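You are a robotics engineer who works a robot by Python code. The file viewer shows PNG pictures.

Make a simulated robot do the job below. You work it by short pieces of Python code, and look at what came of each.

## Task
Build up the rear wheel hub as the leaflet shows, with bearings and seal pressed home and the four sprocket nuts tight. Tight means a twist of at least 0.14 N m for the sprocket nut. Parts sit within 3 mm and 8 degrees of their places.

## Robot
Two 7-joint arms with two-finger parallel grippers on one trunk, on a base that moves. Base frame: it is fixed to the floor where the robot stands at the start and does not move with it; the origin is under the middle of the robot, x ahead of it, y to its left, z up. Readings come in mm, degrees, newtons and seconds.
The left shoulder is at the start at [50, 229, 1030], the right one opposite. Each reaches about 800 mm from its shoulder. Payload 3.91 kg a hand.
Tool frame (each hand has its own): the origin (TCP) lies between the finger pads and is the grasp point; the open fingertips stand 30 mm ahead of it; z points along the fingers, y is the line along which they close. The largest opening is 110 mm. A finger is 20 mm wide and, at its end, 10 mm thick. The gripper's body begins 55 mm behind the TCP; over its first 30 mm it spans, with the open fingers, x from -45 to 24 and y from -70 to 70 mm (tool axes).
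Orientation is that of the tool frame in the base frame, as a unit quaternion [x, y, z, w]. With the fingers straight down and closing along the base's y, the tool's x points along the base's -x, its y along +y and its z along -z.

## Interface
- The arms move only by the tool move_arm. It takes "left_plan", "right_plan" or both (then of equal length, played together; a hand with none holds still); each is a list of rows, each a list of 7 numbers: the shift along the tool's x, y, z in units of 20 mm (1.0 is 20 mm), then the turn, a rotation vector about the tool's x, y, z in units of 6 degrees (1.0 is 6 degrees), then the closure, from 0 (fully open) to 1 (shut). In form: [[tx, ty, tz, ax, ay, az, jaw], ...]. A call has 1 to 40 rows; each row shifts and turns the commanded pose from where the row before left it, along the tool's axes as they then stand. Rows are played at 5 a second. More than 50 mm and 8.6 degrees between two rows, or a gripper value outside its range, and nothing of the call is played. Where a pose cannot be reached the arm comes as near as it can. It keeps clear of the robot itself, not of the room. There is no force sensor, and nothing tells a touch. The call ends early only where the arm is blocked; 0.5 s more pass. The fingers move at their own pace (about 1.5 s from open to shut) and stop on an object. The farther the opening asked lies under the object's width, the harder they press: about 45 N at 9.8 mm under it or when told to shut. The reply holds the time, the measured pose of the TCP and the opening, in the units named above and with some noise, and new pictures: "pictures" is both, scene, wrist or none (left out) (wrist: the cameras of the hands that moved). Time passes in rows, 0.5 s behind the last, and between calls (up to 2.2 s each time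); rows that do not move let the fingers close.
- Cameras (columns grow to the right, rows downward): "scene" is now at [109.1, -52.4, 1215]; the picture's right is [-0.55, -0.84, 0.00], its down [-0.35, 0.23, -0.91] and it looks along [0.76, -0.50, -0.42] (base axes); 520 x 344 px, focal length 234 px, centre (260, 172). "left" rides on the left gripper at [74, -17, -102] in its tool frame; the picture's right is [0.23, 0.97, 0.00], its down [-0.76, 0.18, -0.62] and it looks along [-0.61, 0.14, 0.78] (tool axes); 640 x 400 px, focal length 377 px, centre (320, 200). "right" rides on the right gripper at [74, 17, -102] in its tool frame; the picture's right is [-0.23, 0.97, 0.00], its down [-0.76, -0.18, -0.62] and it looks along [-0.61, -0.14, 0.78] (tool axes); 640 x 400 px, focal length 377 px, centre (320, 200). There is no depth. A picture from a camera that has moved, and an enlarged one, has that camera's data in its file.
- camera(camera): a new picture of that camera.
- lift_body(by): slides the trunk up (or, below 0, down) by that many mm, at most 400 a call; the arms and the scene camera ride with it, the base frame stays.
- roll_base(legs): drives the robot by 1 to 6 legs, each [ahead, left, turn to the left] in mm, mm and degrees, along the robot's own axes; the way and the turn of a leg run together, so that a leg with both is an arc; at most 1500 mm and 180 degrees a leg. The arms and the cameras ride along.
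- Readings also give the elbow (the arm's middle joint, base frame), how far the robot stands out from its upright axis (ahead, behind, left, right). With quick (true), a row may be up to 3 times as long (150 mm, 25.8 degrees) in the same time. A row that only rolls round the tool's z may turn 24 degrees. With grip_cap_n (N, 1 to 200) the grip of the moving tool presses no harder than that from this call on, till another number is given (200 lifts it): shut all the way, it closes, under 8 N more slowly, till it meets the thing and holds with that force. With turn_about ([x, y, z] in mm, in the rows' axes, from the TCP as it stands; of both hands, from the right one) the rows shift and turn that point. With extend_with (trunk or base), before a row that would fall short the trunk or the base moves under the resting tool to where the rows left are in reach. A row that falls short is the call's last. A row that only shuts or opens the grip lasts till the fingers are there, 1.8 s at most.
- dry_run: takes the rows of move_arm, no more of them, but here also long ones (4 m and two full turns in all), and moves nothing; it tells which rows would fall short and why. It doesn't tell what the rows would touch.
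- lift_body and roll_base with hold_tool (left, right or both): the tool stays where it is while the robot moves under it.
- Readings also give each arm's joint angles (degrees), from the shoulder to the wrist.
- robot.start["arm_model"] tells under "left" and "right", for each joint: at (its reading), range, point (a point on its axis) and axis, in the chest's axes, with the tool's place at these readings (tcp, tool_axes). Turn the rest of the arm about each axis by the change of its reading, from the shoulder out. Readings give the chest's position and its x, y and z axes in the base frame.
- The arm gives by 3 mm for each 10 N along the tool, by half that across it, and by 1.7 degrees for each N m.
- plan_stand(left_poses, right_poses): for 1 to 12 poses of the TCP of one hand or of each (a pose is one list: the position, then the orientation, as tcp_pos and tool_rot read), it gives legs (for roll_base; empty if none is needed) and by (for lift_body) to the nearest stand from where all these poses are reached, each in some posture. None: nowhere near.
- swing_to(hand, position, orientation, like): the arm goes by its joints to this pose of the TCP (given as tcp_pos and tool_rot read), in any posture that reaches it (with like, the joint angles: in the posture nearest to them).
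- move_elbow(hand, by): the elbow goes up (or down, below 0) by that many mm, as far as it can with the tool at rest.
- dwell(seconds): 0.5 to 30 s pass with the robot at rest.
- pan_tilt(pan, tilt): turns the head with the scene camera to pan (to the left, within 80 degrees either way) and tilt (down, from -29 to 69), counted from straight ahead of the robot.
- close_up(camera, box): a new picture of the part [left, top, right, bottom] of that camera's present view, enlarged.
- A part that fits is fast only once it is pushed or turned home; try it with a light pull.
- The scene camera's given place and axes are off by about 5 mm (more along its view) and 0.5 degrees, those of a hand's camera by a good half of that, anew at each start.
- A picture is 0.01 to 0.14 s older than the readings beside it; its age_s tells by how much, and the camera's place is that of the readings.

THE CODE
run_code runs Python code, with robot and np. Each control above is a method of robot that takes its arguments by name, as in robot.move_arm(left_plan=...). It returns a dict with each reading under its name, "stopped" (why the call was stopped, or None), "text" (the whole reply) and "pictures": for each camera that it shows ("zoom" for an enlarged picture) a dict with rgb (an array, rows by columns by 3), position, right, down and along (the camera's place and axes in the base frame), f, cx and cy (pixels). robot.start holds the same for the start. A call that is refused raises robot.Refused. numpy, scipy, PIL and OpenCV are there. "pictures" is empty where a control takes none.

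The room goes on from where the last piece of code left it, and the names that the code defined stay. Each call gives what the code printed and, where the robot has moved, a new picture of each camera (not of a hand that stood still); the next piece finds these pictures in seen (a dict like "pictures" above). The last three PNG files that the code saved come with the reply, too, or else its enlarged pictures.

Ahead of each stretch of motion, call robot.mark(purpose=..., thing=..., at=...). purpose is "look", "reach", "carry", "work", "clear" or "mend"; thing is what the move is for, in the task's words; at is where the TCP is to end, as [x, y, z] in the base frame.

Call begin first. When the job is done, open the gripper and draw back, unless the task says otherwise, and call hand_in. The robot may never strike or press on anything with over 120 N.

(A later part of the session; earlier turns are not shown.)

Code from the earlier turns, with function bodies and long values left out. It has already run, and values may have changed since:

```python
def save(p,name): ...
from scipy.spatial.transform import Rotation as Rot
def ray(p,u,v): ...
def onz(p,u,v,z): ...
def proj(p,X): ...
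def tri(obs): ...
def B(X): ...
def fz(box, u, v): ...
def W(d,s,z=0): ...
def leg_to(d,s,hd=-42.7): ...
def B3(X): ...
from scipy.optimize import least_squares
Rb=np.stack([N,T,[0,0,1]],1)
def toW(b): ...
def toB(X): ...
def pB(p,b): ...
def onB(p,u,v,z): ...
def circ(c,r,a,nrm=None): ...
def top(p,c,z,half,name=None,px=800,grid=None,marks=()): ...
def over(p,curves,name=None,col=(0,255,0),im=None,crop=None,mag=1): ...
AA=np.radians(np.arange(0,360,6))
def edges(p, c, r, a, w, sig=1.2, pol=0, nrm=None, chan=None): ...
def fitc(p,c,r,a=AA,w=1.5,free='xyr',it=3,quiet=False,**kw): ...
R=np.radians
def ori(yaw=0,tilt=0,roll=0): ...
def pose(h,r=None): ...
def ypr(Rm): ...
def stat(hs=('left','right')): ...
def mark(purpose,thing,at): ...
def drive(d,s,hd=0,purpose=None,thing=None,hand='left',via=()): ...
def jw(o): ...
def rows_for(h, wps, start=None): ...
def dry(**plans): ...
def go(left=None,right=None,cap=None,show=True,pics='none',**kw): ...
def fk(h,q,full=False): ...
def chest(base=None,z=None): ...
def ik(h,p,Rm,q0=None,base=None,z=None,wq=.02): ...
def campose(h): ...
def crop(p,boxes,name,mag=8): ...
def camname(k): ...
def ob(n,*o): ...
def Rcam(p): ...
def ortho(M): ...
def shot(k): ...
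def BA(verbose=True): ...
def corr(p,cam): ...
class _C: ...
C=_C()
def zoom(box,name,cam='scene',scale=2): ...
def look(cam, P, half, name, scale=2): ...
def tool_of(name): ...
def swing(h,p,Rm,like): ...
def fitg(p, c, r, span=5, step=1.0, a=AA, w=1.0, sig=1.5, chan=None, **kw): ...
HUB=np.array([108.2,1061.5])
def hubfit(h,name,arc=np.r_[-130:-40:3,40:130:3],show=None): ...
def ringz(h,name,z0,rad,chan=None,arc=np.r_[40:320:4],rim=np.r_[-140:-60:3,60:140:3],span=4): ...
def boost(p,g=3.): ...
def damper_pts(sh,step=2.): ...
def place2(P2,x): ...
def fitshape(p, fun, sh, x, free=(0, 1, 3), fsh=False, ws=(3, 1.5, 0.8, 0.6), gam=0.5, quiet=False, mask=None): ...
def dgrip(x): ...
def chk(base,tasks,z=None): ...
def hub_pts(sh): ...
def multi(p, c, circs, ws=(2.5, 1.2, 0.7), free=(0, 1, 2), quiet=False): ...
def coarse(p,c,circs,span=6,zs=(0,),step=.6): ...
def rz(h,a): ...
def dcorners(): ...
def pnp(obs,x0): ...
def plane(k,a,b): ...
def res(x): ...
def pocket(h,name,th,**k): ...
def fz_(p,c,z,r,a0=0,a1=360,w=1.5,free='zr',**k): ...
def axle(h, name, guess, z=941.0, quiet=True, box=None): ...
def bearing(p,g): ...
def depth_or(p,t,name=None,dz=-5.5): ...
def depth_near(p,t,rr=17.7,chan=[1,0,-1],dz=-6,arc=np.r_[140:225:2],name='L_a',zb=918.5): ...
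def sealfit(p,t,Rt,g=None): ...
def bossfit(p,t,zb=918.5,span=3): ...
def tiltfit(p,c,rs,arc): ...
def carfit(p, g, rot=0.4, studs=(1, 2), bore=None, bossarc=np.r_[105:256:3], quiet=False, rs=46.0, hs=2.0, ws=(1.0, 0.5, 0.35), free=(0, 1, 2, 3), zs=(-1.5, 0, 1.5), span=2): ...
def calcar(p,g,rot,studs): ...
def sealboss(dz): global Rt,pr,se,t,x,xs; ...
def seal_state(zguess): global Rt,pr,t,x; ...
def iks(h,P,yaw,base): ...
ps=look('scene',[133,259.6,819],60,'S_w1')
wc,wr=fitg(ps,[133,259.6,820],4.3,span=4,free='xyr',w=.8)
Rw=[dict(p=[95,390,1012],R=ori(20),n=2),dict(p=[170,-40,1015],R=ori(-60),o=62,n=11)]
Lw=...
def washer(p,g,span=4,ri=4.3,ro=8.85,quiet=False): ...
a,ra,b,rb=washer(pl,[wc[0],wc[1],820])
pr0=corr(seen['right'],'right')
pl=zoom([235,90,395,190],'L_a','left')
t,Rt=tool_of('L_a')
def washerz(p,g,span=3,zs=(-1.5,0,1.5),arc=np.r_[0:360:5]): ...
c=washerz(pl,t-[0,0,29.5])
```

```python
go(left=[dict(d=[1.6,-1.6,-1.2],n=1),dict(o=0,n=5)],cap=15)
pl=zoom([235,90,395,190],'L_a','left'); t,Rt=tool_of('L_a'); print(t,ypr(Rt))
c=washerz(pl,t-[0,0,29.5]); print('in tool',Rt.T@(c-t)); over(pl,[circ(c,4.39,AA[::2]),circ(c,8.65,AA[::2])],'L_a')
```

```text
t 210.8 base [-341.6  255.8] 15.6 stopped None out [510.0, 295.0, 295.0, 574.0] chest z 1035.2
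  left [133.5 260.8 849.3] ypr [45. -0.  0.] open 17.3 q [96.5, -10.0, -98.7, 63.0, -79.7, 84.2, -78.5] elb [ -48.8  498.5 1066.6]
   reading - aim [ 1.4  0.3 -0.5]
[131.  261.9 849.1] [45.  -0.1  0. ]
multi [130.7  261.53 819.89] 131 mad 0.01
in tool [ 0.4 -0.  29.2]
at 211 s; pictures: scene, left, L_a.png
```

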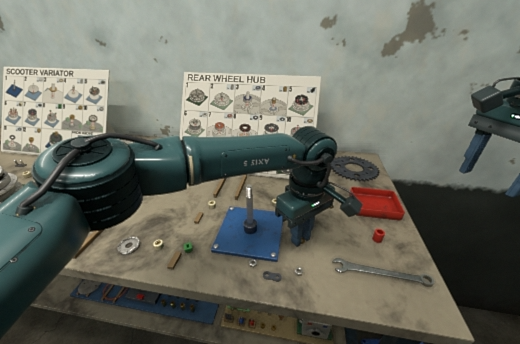

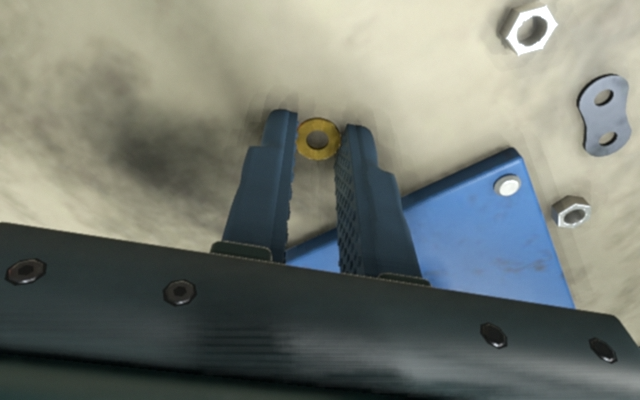

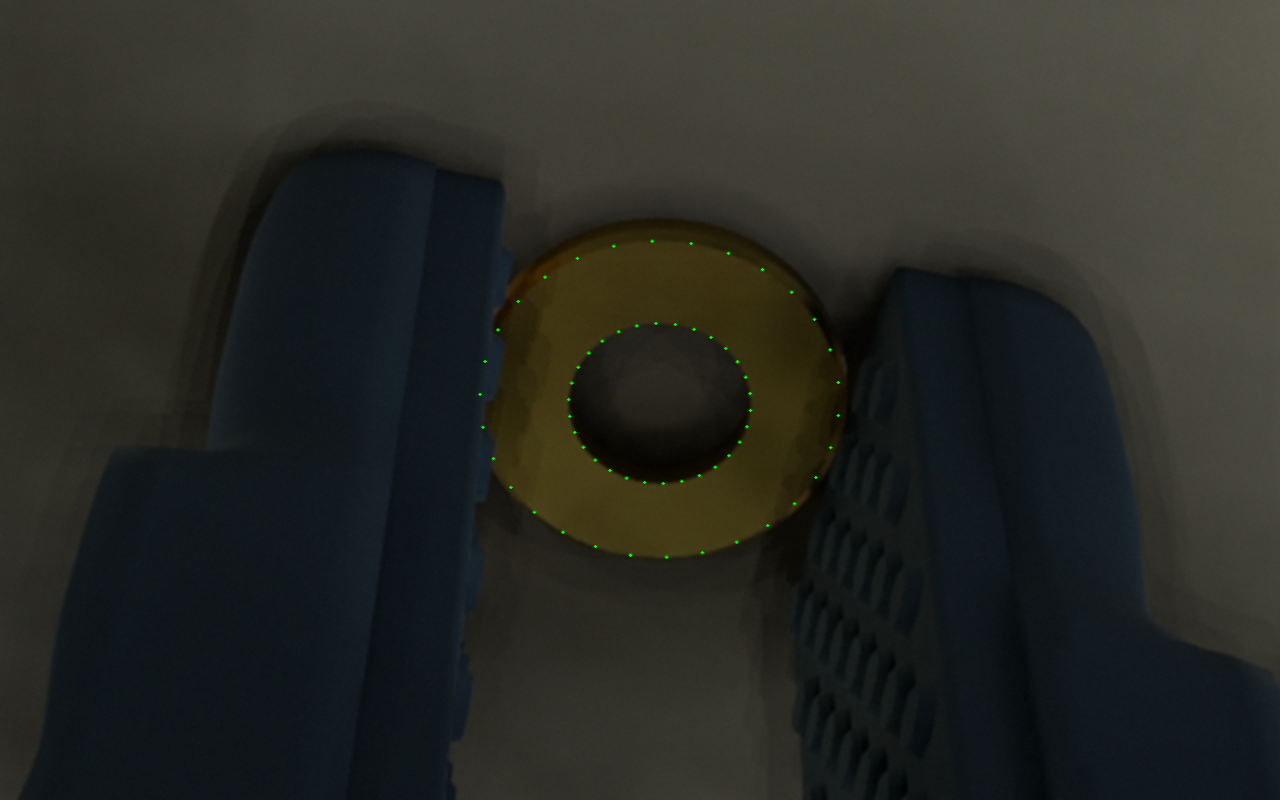

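```python
mark('carry','washer',[20,560,1012])
go(left=[dict(d=[0,0,15],n=1),dict(d=[-5,-3,60],n=2),dict(p=[115,275,1005],n=2),dict(p=[20,560,1012],R=ori(40),n=7)])
pl=zoom([265,105,371,171],'L_w1','left'); t,Rt=tool_of('L_w1')
c=washerz(pl,t+Rt@[.4,0,29.2],span=1.5); WL_T=Rt.T@(c-t); print('in tool',WL_T); xs=tiltfit(pl,c,(4.39,8.65),np.r_[0:360:4])
```

```text
t 213.7 base [-341.6  255.8] 15.6 stopped None out [478.0, 295.0, 497.0, 574.0] chest z 1034.8
  left [  18.4  559.7 1011.1] ypr [40.3  0.1 -0.2] open 17.3 q [112.2, 45.3, -88.2, 101.7, -70.8, 103.6, -96.3] elb [-203.8  744.6 1121.7]
   reading - aim [-1.6 -0.3 -0.9]
multi [ 16.54 559.8  982.2 ] 131 mad 0.04
in tool [ 1.1 -0.2 27.9]
tilt fit [ 16.3 559.6 982.8] normal deg [ 0.4 -0.1] mad 0.040
at 214 s; pictures: scene, left, L_w1.png
```

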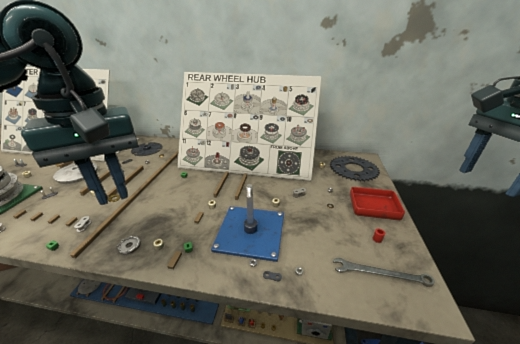

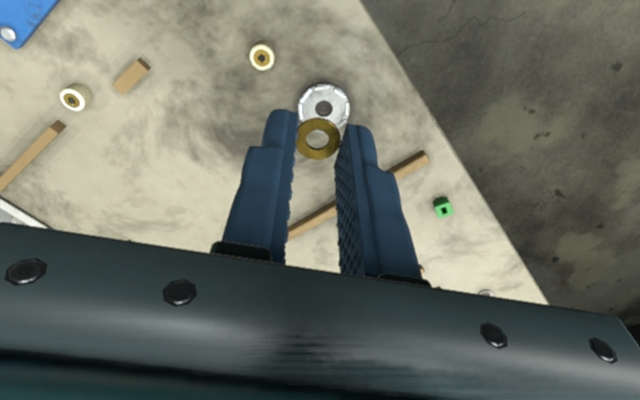

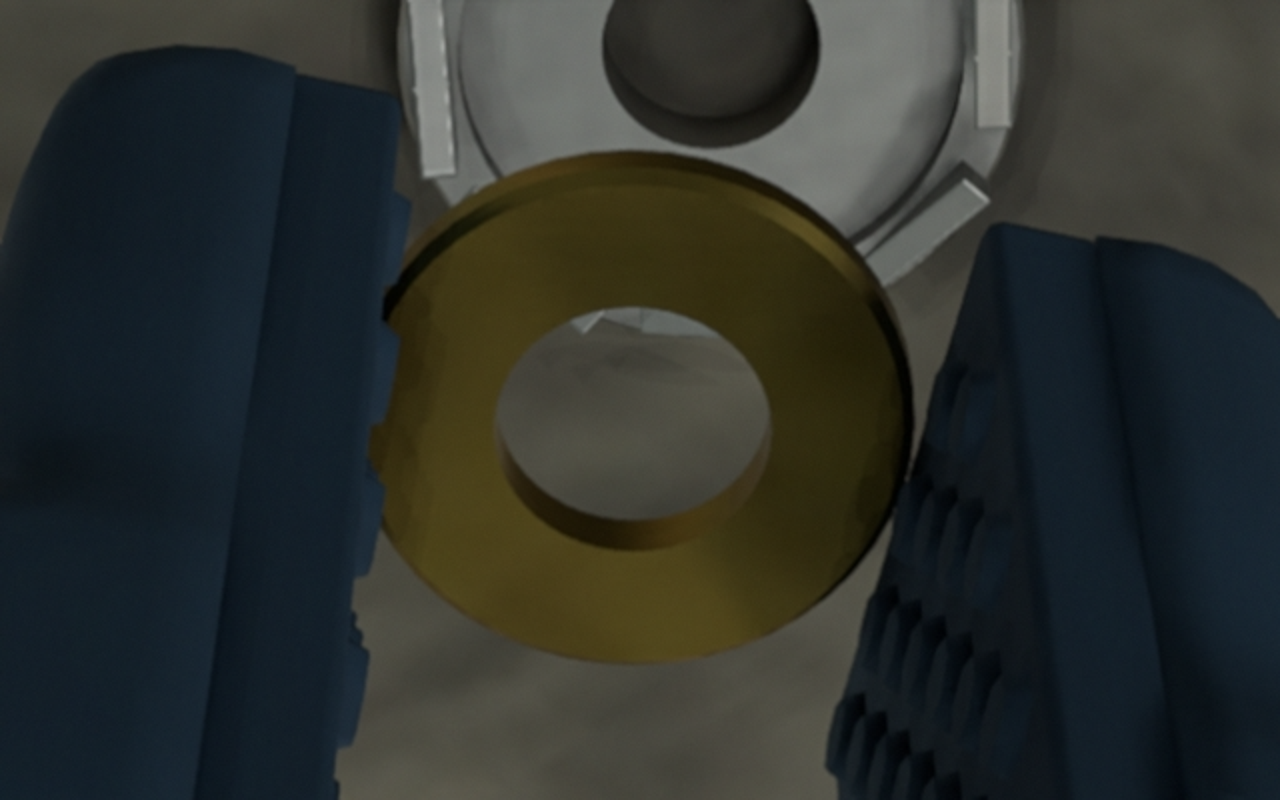

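```python
cs=[(4.39,0,np.r_[0:360:5],None),(8.65,0,np.r_[0:360:5],None)]
c=multi(pl,t+Rt@[.25,0,29.5],cs,ws=(.4,.25),free=(0,1)); WL_T=Rt.T@(c-t); print(WL_T)
drive(-340,240,42,'reach','sprocket','right')
ps=look('scene',[462,104,824],70,'S_spr2')
```

```text
multi [ 17.1  560.54 980.57] 126 mad 0.05
[ 0.2 -0.  29.5]
t 215.6 base [-342.9  241.6] 41.2 stopped None out [479.0, 295.0, 497.0, 574.0] chest z 1034.3
  left [-149.3  673.1 1011.1] ypr [66.5  0.2 -0. ] open 17.3 q [112.3, 45.2, -88.2, 101.5, -70.8, 103.7, -96.2] elb [-433.4  740.8 1124.8]
  right [ 250.9  200.2 1013.9] ypr [-33.8  -0.    0. ] open 62.3 q [117.5, 71.1, -93.7, 93.1, -79.4, 111.8, -80.9] elb [ 116.6  -43.  1090.8]
at 216 s; pictures: scene, right, left, S_spr2.png
```

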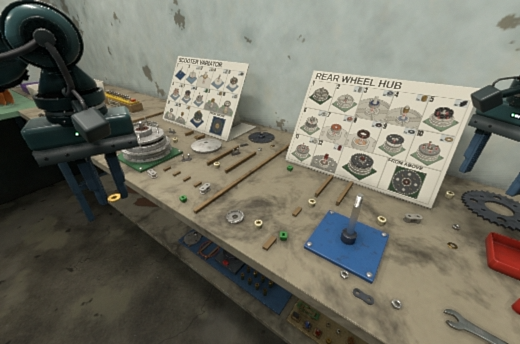

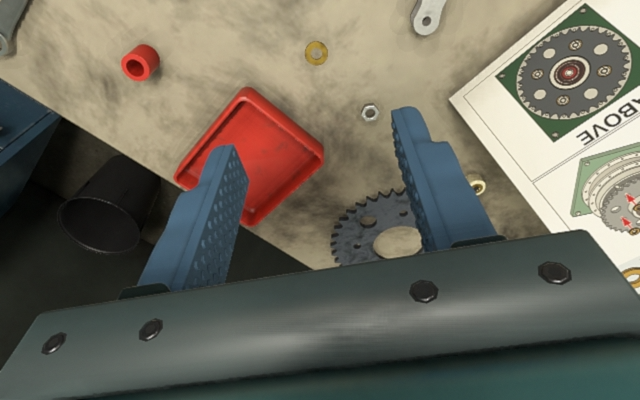

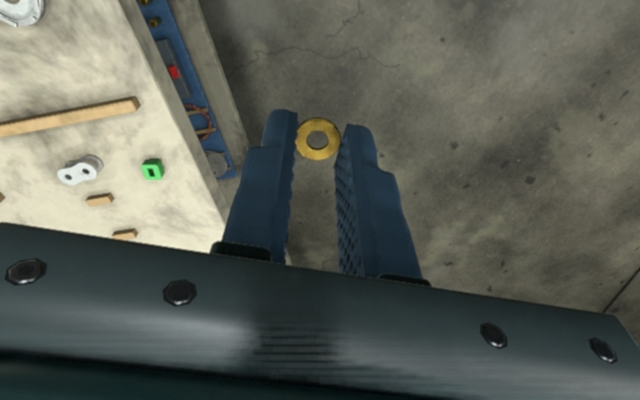

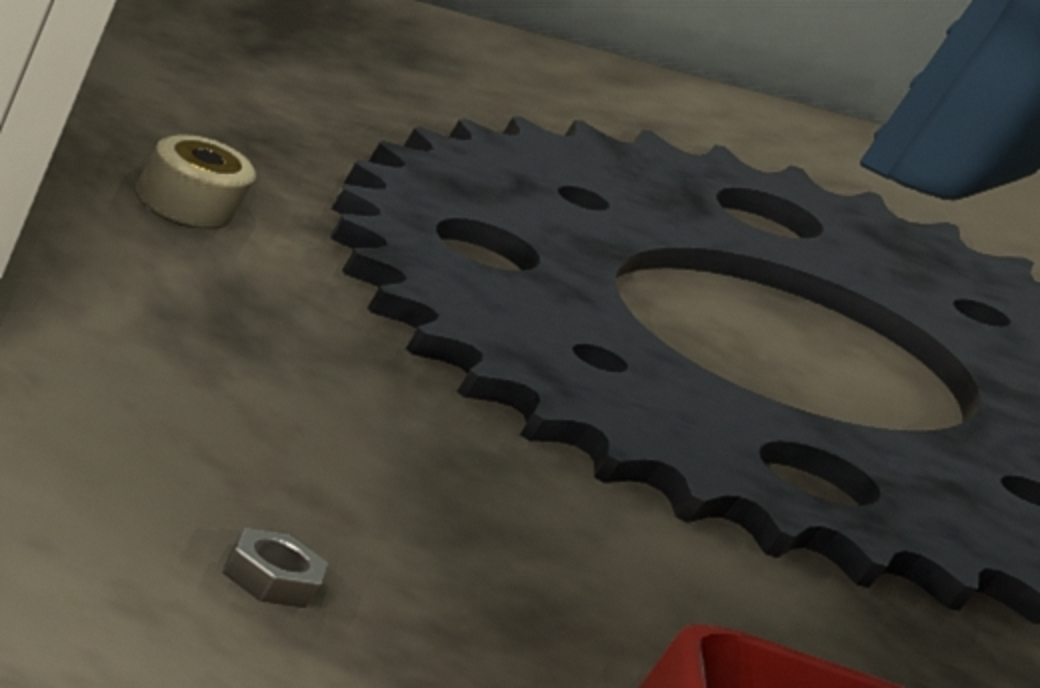

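```python
p=C['S_spr']; pb=dict(p); b=boost(p,2.5); pb['rgb']=b['rgb'] if isinstance(b,dict) else b
top(pb,[462,104.4],824.3,85,'o1',marks=[(462,104.4,28.5),(462,104.4,76),(462,104.4,70)])
p=C['R_spr']; pb=dict(p); b=boost(p,2.5); pb['rgb']=b['rgb'] if isinstance(b,dict) else b
top(pb,[461,106.4],824.3,85,'o2',marks=[(461,106.4,28.5),(461,106.4,76),(461,106.4,70)])
```

```text
at 216 s; pictures: o1.png, o2.png
```

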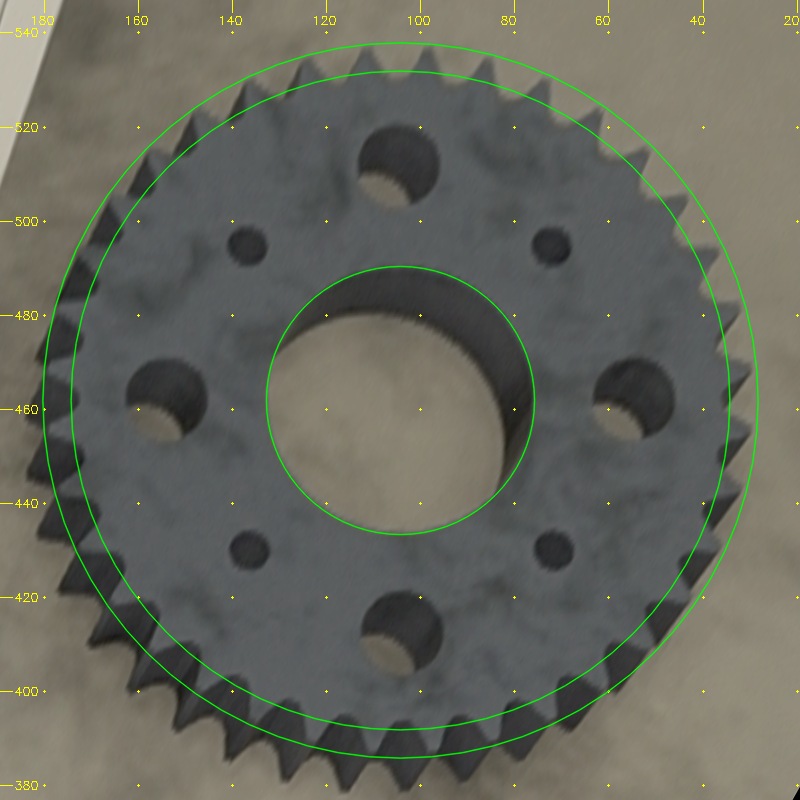

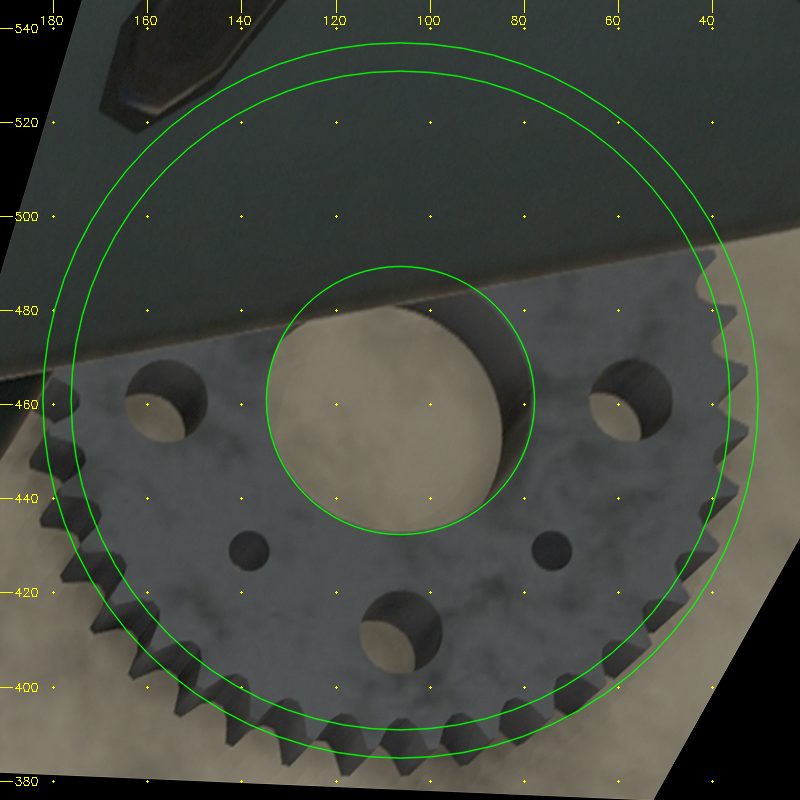

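```python
mark('reach','sprocket',[411.2,105,852])
Rw=[dict(p=[400,112,930],R=ori(-89.6),o=62,n=7),dict(p=[411,105,880],n=2),dict(n=1)]
dry(right=Rw); go(right=Rw)
pr=zoom([140,0,640,312],'R_spr3','right'); t,Rt=tool_of('R_spr3'); print(t,ypr(Rt))
```

```text
10 rows: every row is in reach
t 217.8 base [-342.8  241.6] 41.2 stopped None out [564.0, 295.0, 497.0, 655.0] chest z 1030.7
  right [412.2 108.  879.2] ypr [-89.5  -0.3   0.1] open 62.3 q [102.8, 65.9, -103.9, 51.5, -84.3, 91.3, -63.9] elb [ 135.7  -11.1 1060.1]
   reading - aim [ 1.2  3.  -0.8]
[415.5 106.  877.5] [-89.5  -0.4  -0.1]
at 218 s; pictures: scene, right, R_spr3.png
```

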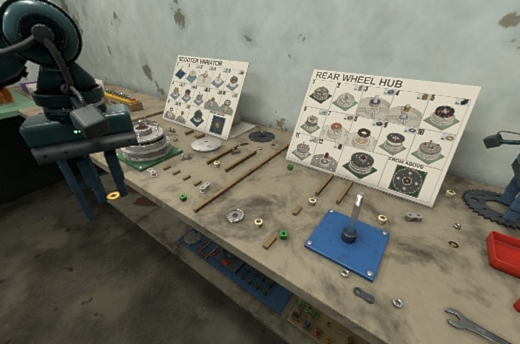

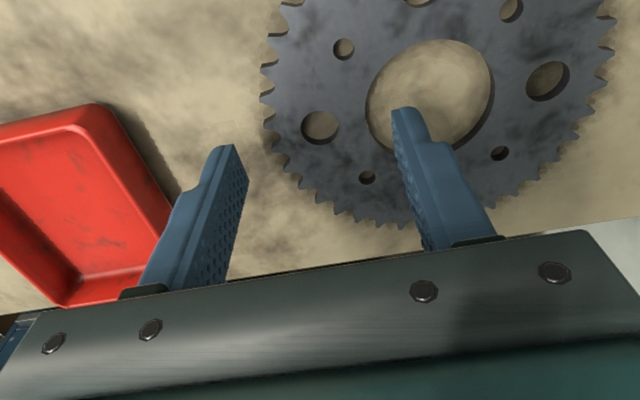

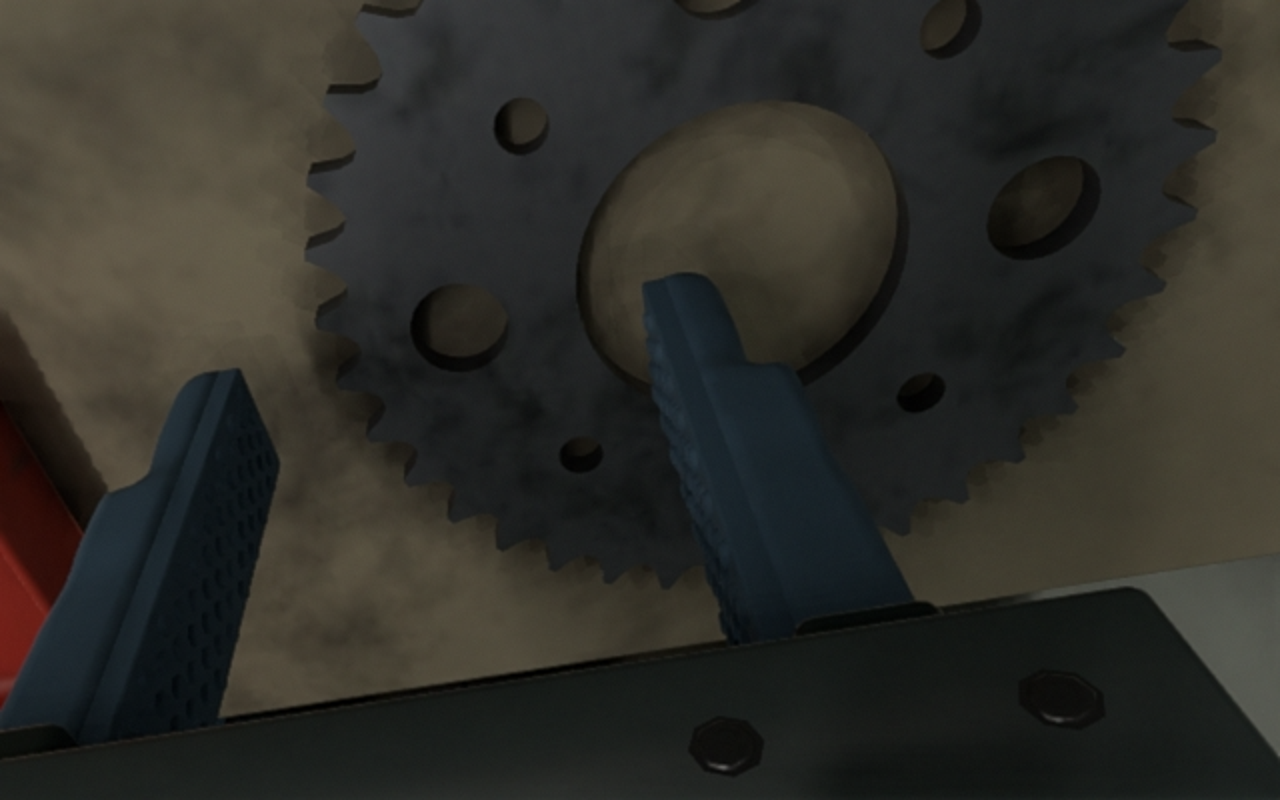

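```python
def RM(x): return Rot.from_rotvec(R(np.array([-x[5],x[4],0.]))).as_matrix()@Rot.from_euler('z',x[3],degrees=True).as_matrix()
def fit6(p,x,circs,free=(0,1,2,3),ws=(1.5,.8,.5),quiet=False,g=2.,mask=None,name=None):
    # circles (centre in part frame, r, arc in part frame); x=(d,s,z,turn,normal lean to d,normal lean to s)
    x=np.array(list(x)+[0]*(6-len(x)),float); free=list(free); oo=toB(p['position']); q=dict(p); q['rgb']=255*(np.asarray(p['rgb'])/255.)**(1/g)
    for w in ws:
        E=[]; M=RM(x)
        for c,rr,arc in circs:
            uv,st=edges(q,x[:3]+M@np.array(c,float),rr,R(np.asarray(arc,float)),min(w,rr*.45),nrm=M)
            if len(uv)>2:
                uv=uv[st>.25*np.median(st)]
                if mask is not None: uv=uv[mask(uv)]
            E.append(np.array([ray(p,*u)[1] for u in uv])@Rb if len(uv)>2 else None)
        def res(y,split=False):
            xx=x.copy();xx[free]=y;M=RM(xx);n=M[:,2];out=[]
            for (c,rr,_),dd in zip(circs,E):
                if dd is None: out.append(np.zeros(0)); continue
                cc=xx[:3]+M@np.array(c,float); P=oo+dd*(((cc-oo)@n)/(dd@n))[:,None]; out.append(np.linalg.norm(P-cc,axis=1)-rr)
            return out if split else np.concatenate(out)
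        s=least_squares(res,x[free],loss='cauchy',f_scale=w/6); x[free]=s.x
    if not quiet: print('fit',np.array2string(x,precision=2),len(s.fun),'mad %.3f'%np.median(abs(s.fun)),'bias',[round(float(np.median(r_)),2) if len(r_) else None for r_ in res(x[free],True)])
    M=RM(x); cv=[circ(x[:3]+M@np.array(c,float),rr,R(np.asarray(arc,float)),M) for c,rr,arc in circs]
    if name: over(q,cv,name)
    return x,cv
FULL=np.r_[0:360:8]
def sprcs(rc=28.4,rh=4.4,rl=8.8,rL=50.,carc=np.r_[-45:220:4],holes=(0,1,2,3),big=(0,2)):
    return [((0,0,0),rc,carc)]+[((46*np.cos(R(45+90*k)),46*np.sin(R(45+90*k)),0),rh,FULL) for k in holes]+[((rL*np.cos(R(90*k)),rL*np.sin(R(90*k)),0),rl,FULL) for k in big]
c0=np.mean([onB(pr,*u,824.3) for u in [(521,125),(580,454),(921,392),(950,25)]],0); print(c0)
xs,cv=fit6(pr,[*c0,.4],sprcs(),name='o1')
```

```text
[466.2 103.4 824.3]
fit [466.36 103.09 824.22   0.33   0.     0.  ] 310 mad 0.063 bias [-0.0, 0.02, -0.04, -0.13, -0.14, 0.05, 0.03]
at 218 s; pictures: o1.png
```

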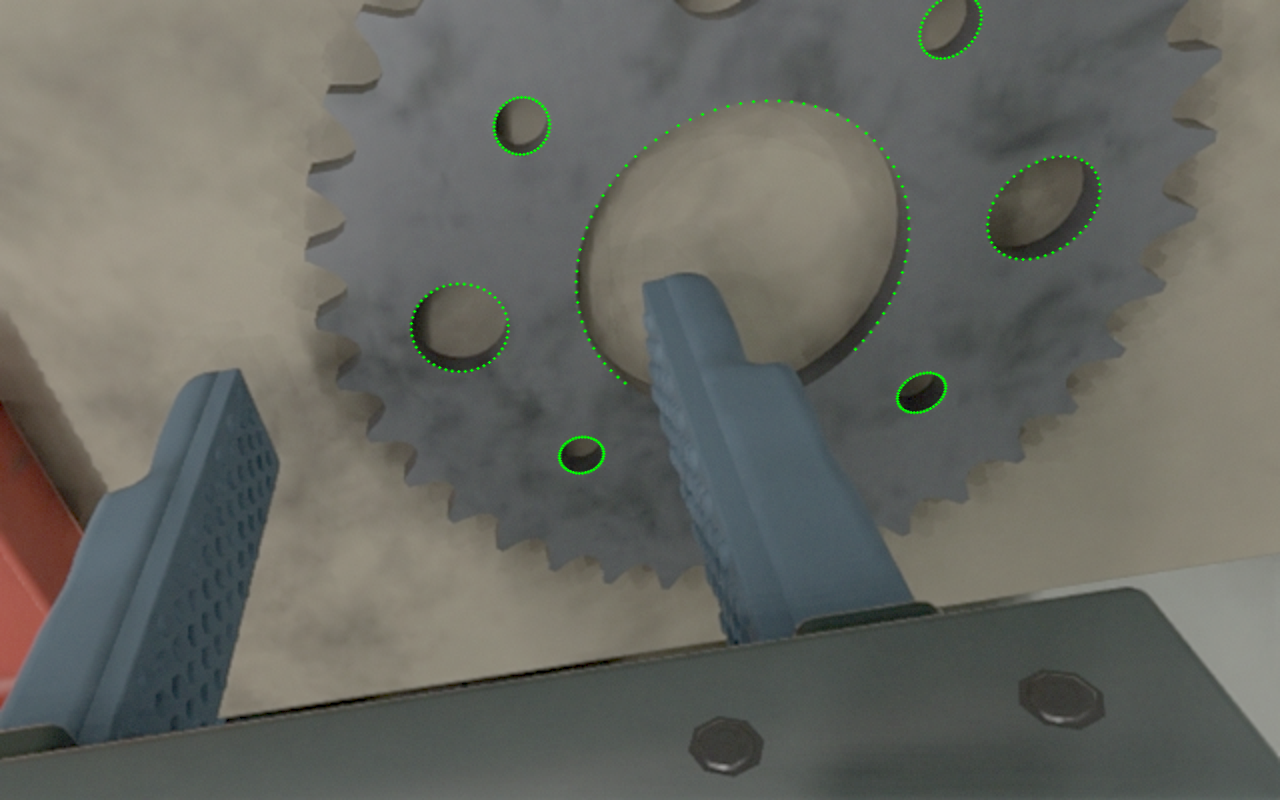

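```python
cb_,_=fitc(pr,xs[:3]-[0,0,6],28.4,a=R(np.r_[-55:-5:3]),free='z',w=1.5); print('thickness',xs[2]-cb_[2])
tip=[onB(pr,*u,824.2) for u in [(318,322),(341,387)]]; print([np.linalg.norm((q-xs[:3])[:2]) for q in tip])
tgt=np.array([xs[0]-50.55,xs[1]-50.55*np.sin(R(xs[3])),xs[2]-3.4+31.1]); dd=tgt-t; print(dd)
go(right=[dict(d=[dd[0],dd[1],dd[2]+9],R=ori(-89.7,.3),o=58,n=1),dict(d=[0,0,-9],n=2)])
pr=zoom([140,0,640,312],'R_spr3','right'); t,Rt=tool_of('R_spr3'); print(t,ypr(Rt))
xs,cv=fit6(pr,[t[0]+50.55,t[1]+.3,t[2]-27.7,.33],sprcs(carc=np.r_[-45:150:4],holes=(0,1,2,3)),ws=(2,1,.5),name='R_spr3'); print('in tool',Rt.T@(xs[:3]-t))
```

```text
circle [466.36 103.09 818.4 ] dia 56.80 n 17 mad 0.03
thickness 5.8171269981087335
[np.float64(74.95695323933785), np.float64(74.904370834238)]
[  0.3  -3.2 -25.6]
t 218.6 base [-342.8  241.6] 41.2 stopped None out [561.0, 295.0, 496.0, 656.0] chest z 1030.8
  right [411.1 104.2 853.9] ypr [-89.7   0.5  -0.1] open 58.3 q [99.8, 66.9, -104.2, 53.0, -84.2, 88.5, -63.4] elb [ 133.3  -13.9 1052. ]
   reading - aim [-0.2  2.5 -0.5]
[411.8 102.8 852.3] [-89.5   0.4  -0.3]
fit [465.03 102.81 823.2    0.31   0.     0.  ] 303 mad 0.058 bias [0.02, -0.0, -0.02, -0.15, -0.11, 0.06, 0.05]
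in tool [-0.3 53.4 28.9]
at 219 s; pictures: scene, right, R_spr3.png
```

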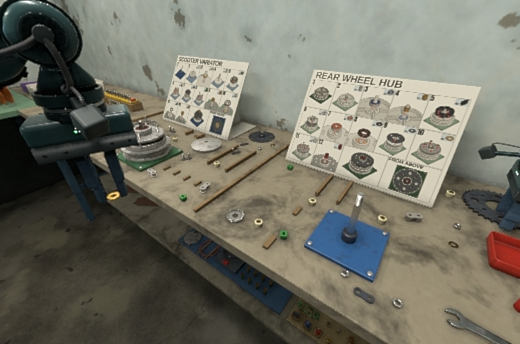

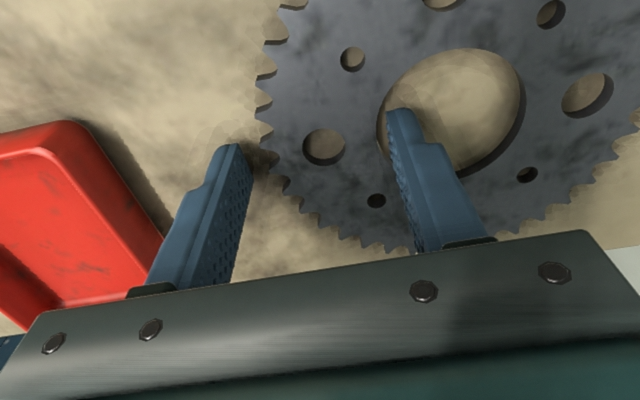

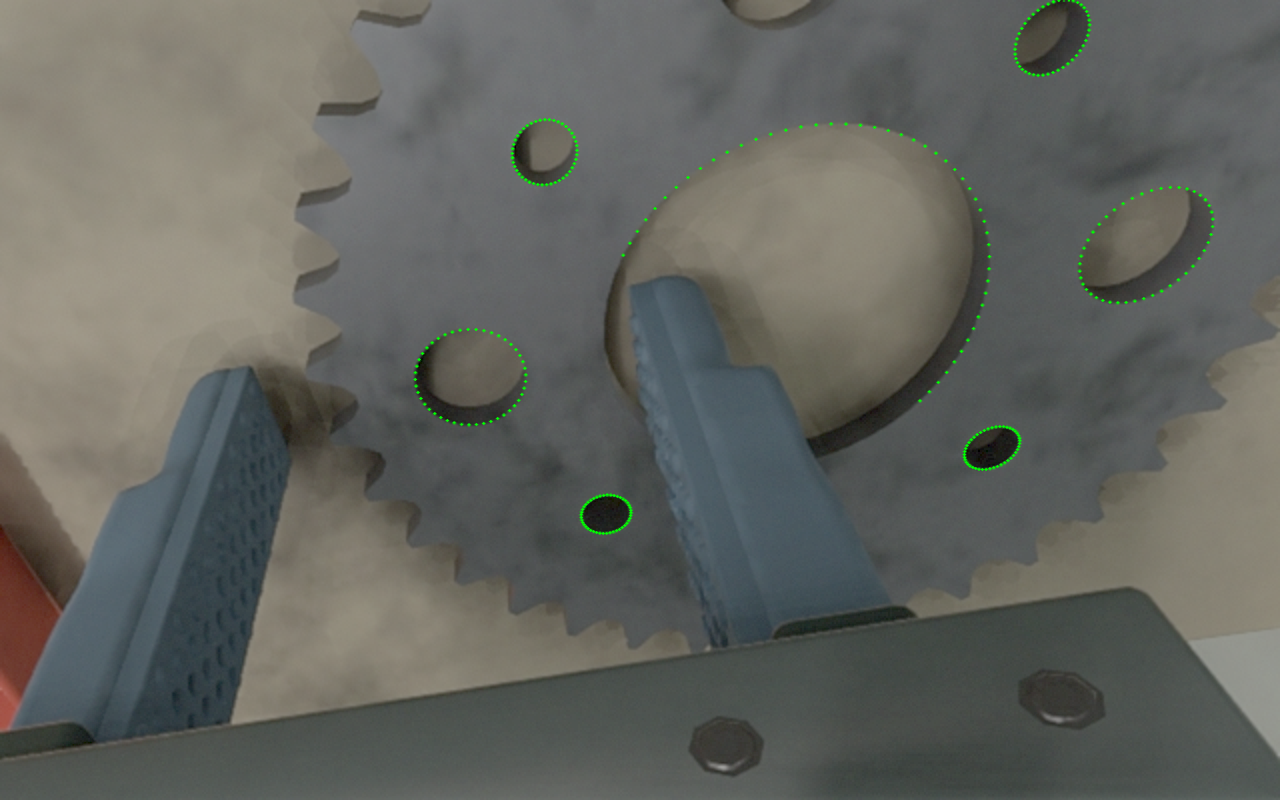

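```python
go(right=[dict(d=[2.4,0,-1.5],R=ori(-89.8,0),n=1),dict(o=0,n=4)],cap=200)
def sprfit(name,free=(0,1,2,3),ws=(2,1,.5),g=None):
    global pr,t,Rt,xs
    pr=zoom([140,0,640,312],name,'right'); t,Rt=tool_of(name); print(t,ypr(Rt))
    g=t+Rt@(SPR_T if g is None else g)
    xs,cv=fit6(pr,[*g,ypr(Rt)[0]+90],sprcs(rh=4.35,carc=np.r_[-45:140:4]),free=free,ws=ws,name=name); print('in tool',Rt.T@(xs[:3]-t))
sprfit('R_spr3',g=np.array([-.3,50.6,27.5]))
```

```text
t 219.9 base [-342.8  241.6] 41.2 stopped None out [561.0, 295.0, 497.0, 659.0] chest z 1030.8
  right [413.5 101.7 853.4] ypr [-89.5  -0.3   0.1] open 47.1 q [99.4, 66.6, -103.9, 51.7, -83.6, 88.0, -64.3] elb [ 137.1  -12.6 1051.8]
   reading - aim [-0.1 -0.   0.5]
[414.4 101.  853.5] [-89.5  -0.3  -0.1]
fit [464.77 101.84 826.22   0.32   0.     0.  ] 301 mad 0.063 bias [0.01, 0.06, 0.05, -0.05, -0.04, 0.07, 0.05]
in tool [ 0.2 50.4 27.2]
at 220 s; pictures: scene, right, R_spr3.png
```

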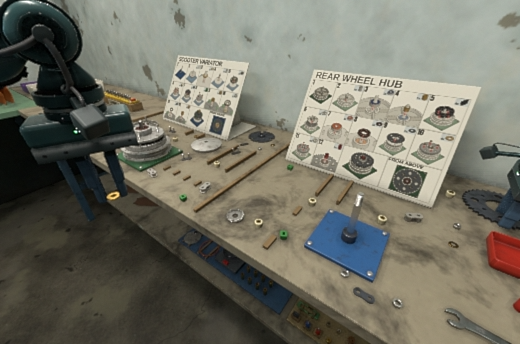

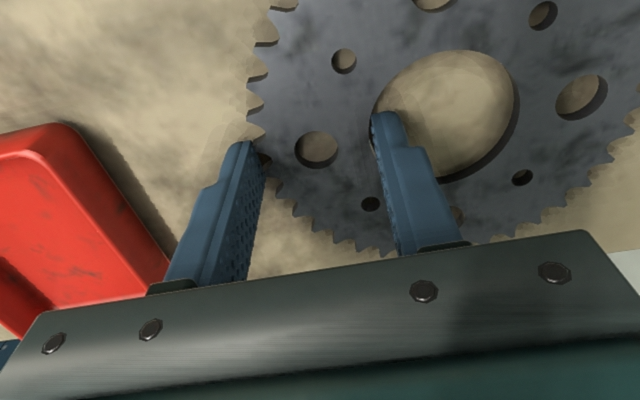

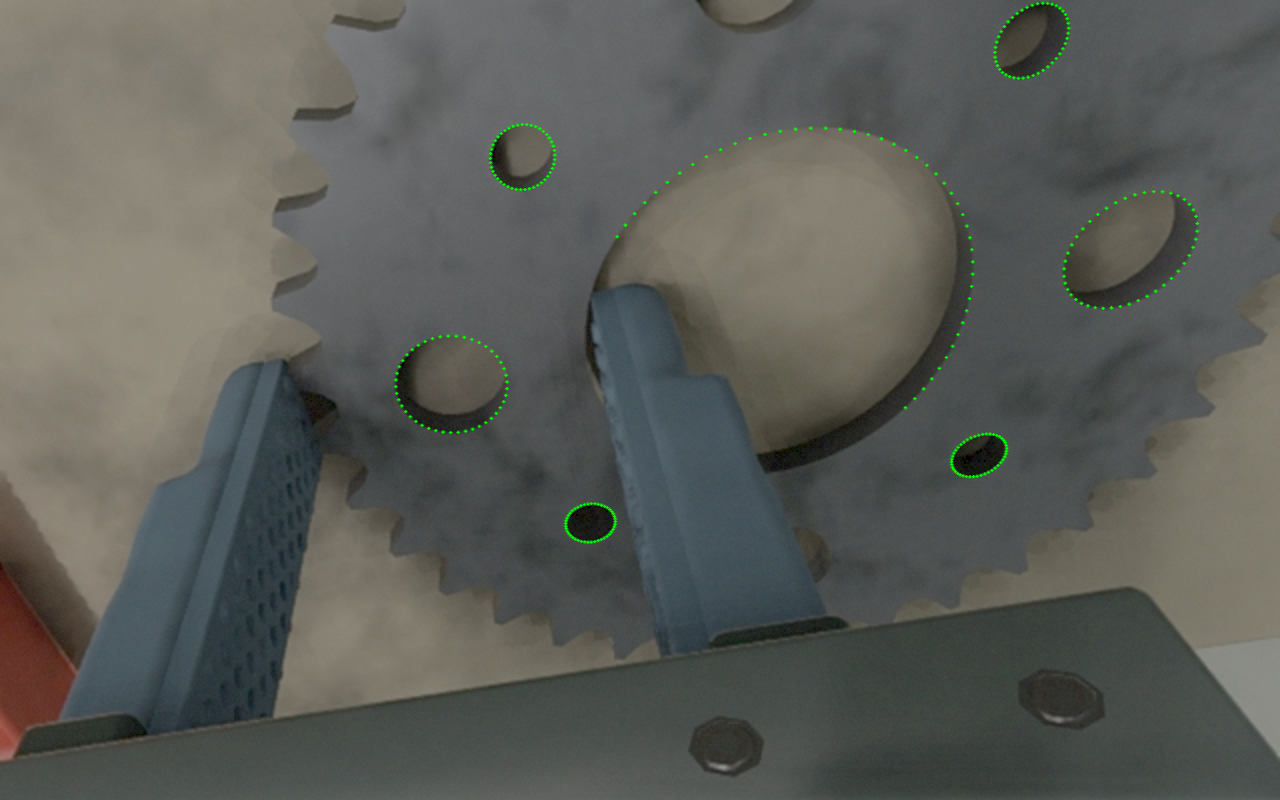

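```python
SPR_T=Rt.T@(xs[:3]-t)
mark('carry','sprocket',[58,1061,952])
go(right=[dict(d=[0,0,12],n=2)])
sprfit('R_spr3',free=(0,1,2,3,4,5))
```

```text
t 220.8 base [-342.8  241.6] 41.2 stopped None out [563.0, 295.0, 496.0, 659.0] chest z 1032.6
  right [413.  103.2 863.1] ypr [-89.7   0.   -0.5] open 46.9 q [100.6, 66.0, -103.6, 50.9, -84.0, 90.1, -64.5] elb [ 139.5   -9.6 1054. ]
   reading - aim [-0.7  1.5 -1.8]
[415.8 102.  863.2] [-89.6  -0.1  -0.6]
fit [465.91 102.72 835.56   0.29   0.61   0.05] 310 mad 0.060 bias [0.03, 0.03, -0.0, -0.06, -0.08, 0.07, 0.04]
in tool [ 0.3 50.4 27.1]
at 221 s; pictures: scene, right, R_spr3.png
```

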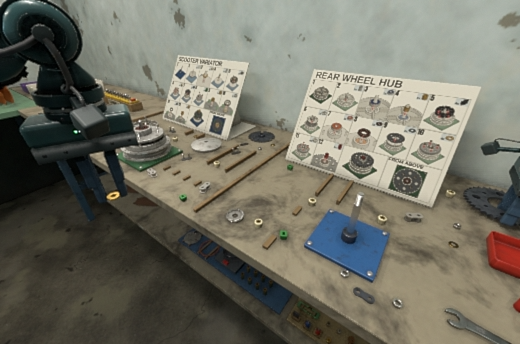

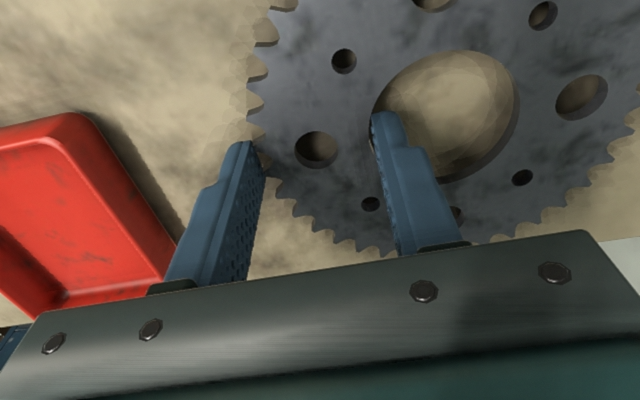

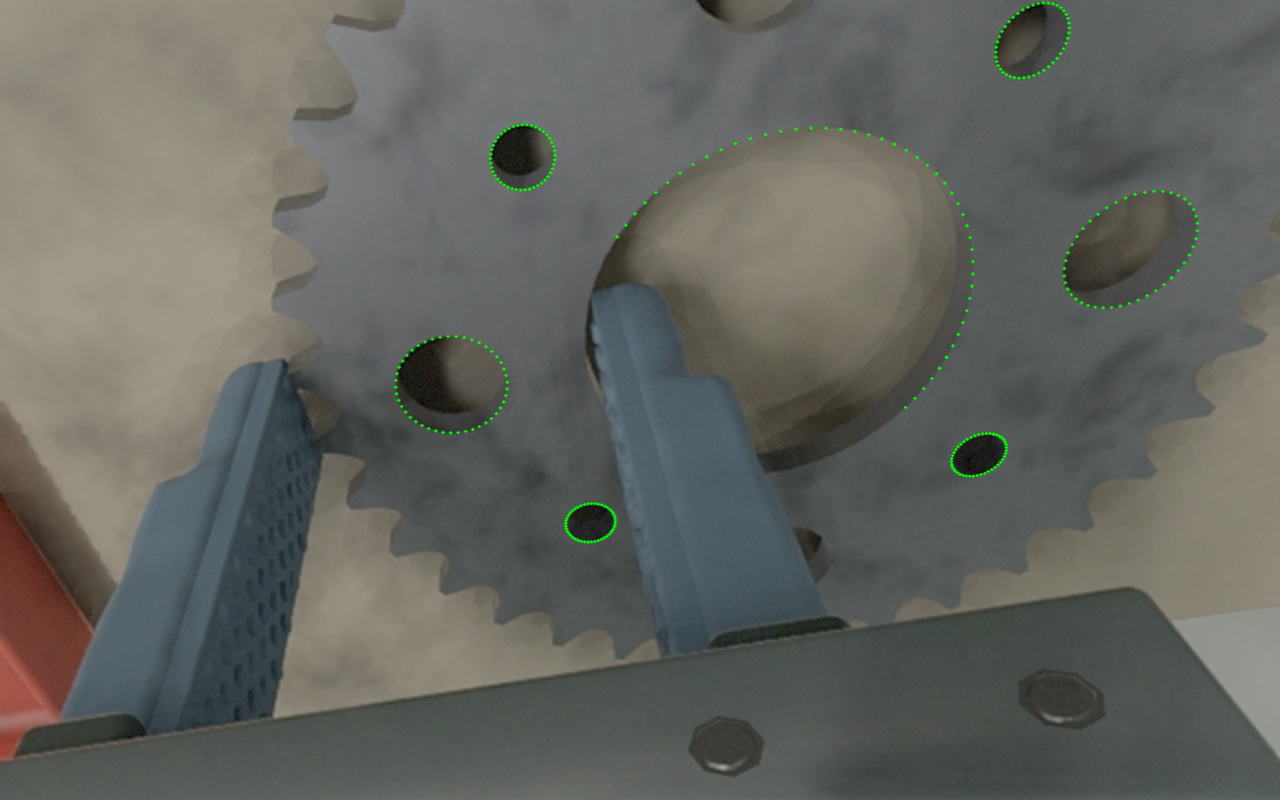

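```python
Rw=[dict(d=[-5,0,25],n=1),dict(p=[370,108,950],n=3),dict(p=[220,190,1012],R=ori(-87),n=6),dict(p=[40,402,1014],R=ori(-84.8),n=8)]
dry(right=Rw); go(right=Rw)
sprfit('R_spr3',free=(0,1,2,3,4,5))
```

```text
18 rows: every row is in reach
t 225.4 base [-342.8  241.6] 41.2 stopped None out [479.0, 295.0, 497.0, 463.0] chest z 1035.8
  right [  42.4  402.2 1012.1] ypr [-84.9   0.1   0.1] open 46.9 q [116.6, 38.2, -90.9, 106.9, -65.4, 98.7, 16.9] elb [ 134.3  120.4 1148.7]
   reading - aim [ 2.4  0.2 -1.9]
[  43.1  401.4 1010.2] [-84.9   0.1  -0.1]
fit [ 93.17 406.18 983.06   4.96  -0.08   0.14] 299 mad 0.093 bias [0.0, 0.05, 0.07, 0.05, 0.0, 0.05, 0.19]
in tool [ 0.4 50.3 27. ]
at 225 s; pictures: scene, right, R_spr3.png
```

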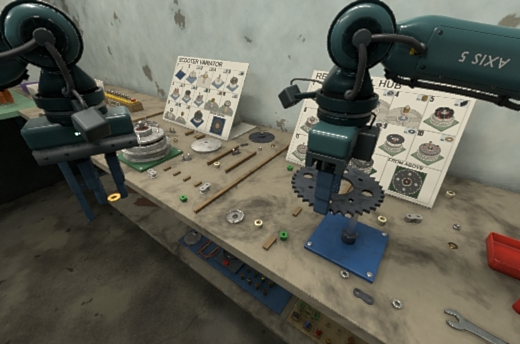

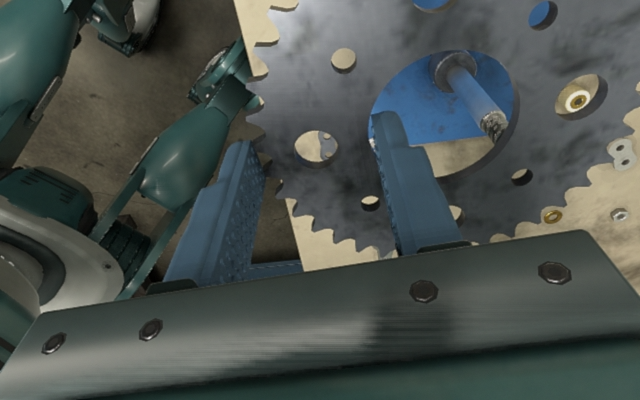

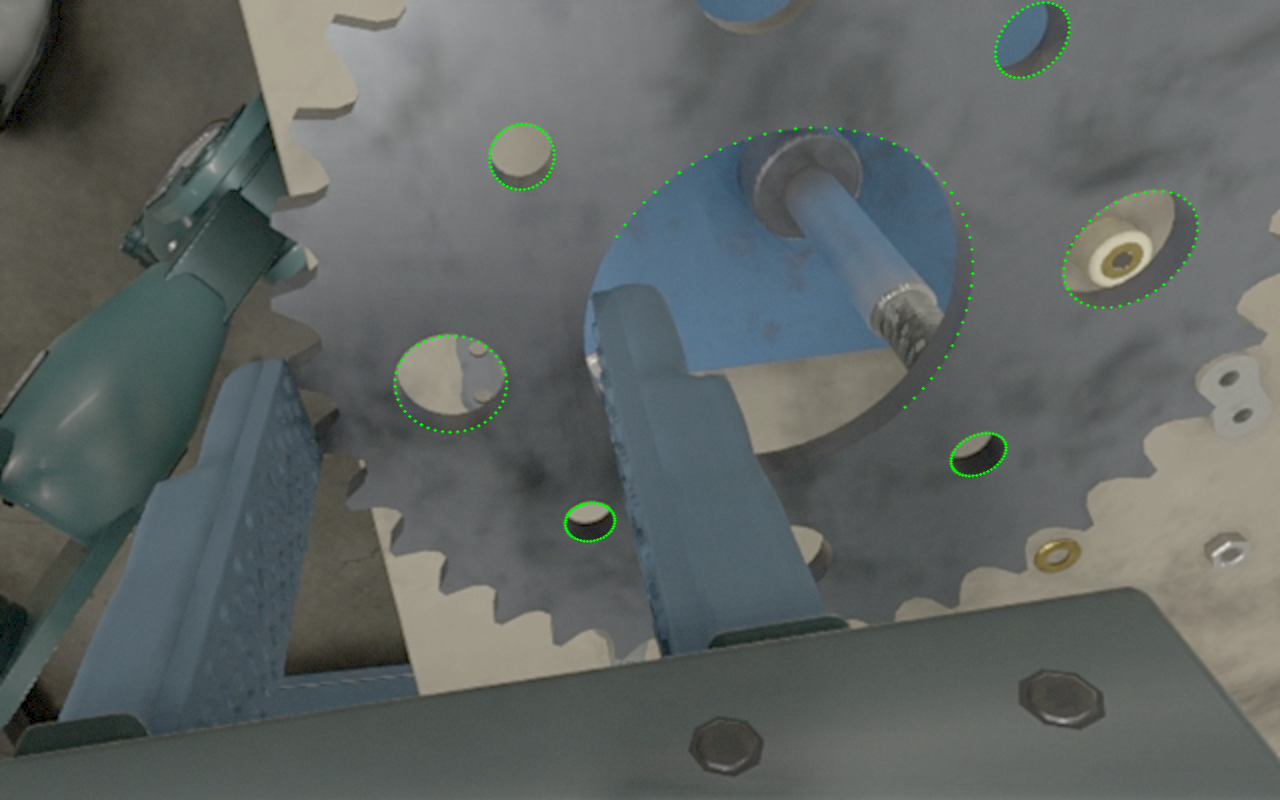

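```python
drive(-340,938,36,'carry','sprocket','right')
sprfit('R_spr3',free=(0,1,2,3,4,5))
ps=look('scene',[HUB[0],HUB[1],945],100,'S_a')
```

```text
t 230.9 base [-352.3  939.7] 36.3 stopped None out [479.0, 295.0, 497.0, 463.0] chest z 1034.6
  left [-122.1 1354.6 1011.7] ypr [61.3  0.1  0.1] open 17.3 q [112.3, 45.2, -88.2, 101.5, -70.8, 103.8, -96.2] elb [-395.2 1444.8 1119.8]
  right [  44.1 1067.7 1011. ] ypr [-90.    0.2   0.2] open 46.9 q [116.6, 38.2, -90.9, 107.1, -65.4, 98.7, 17.0] elb [ 112.7  779.  1151.1]
[  45.2 1066.4 1010.2] [-89.9   0.2  -0.1]
fit [  95.52 1066.71  982.95   -0.     -0.11    0.19] 277 mad 0.085 bias [0.01, 0.04, 0.1, -0.07, 0.0, 0.11, 0.05]
in tool [ 0.3 50.3 27.1]
at 231 s; pictures: scene, right, left, R_spr3.png, S_a.png
```

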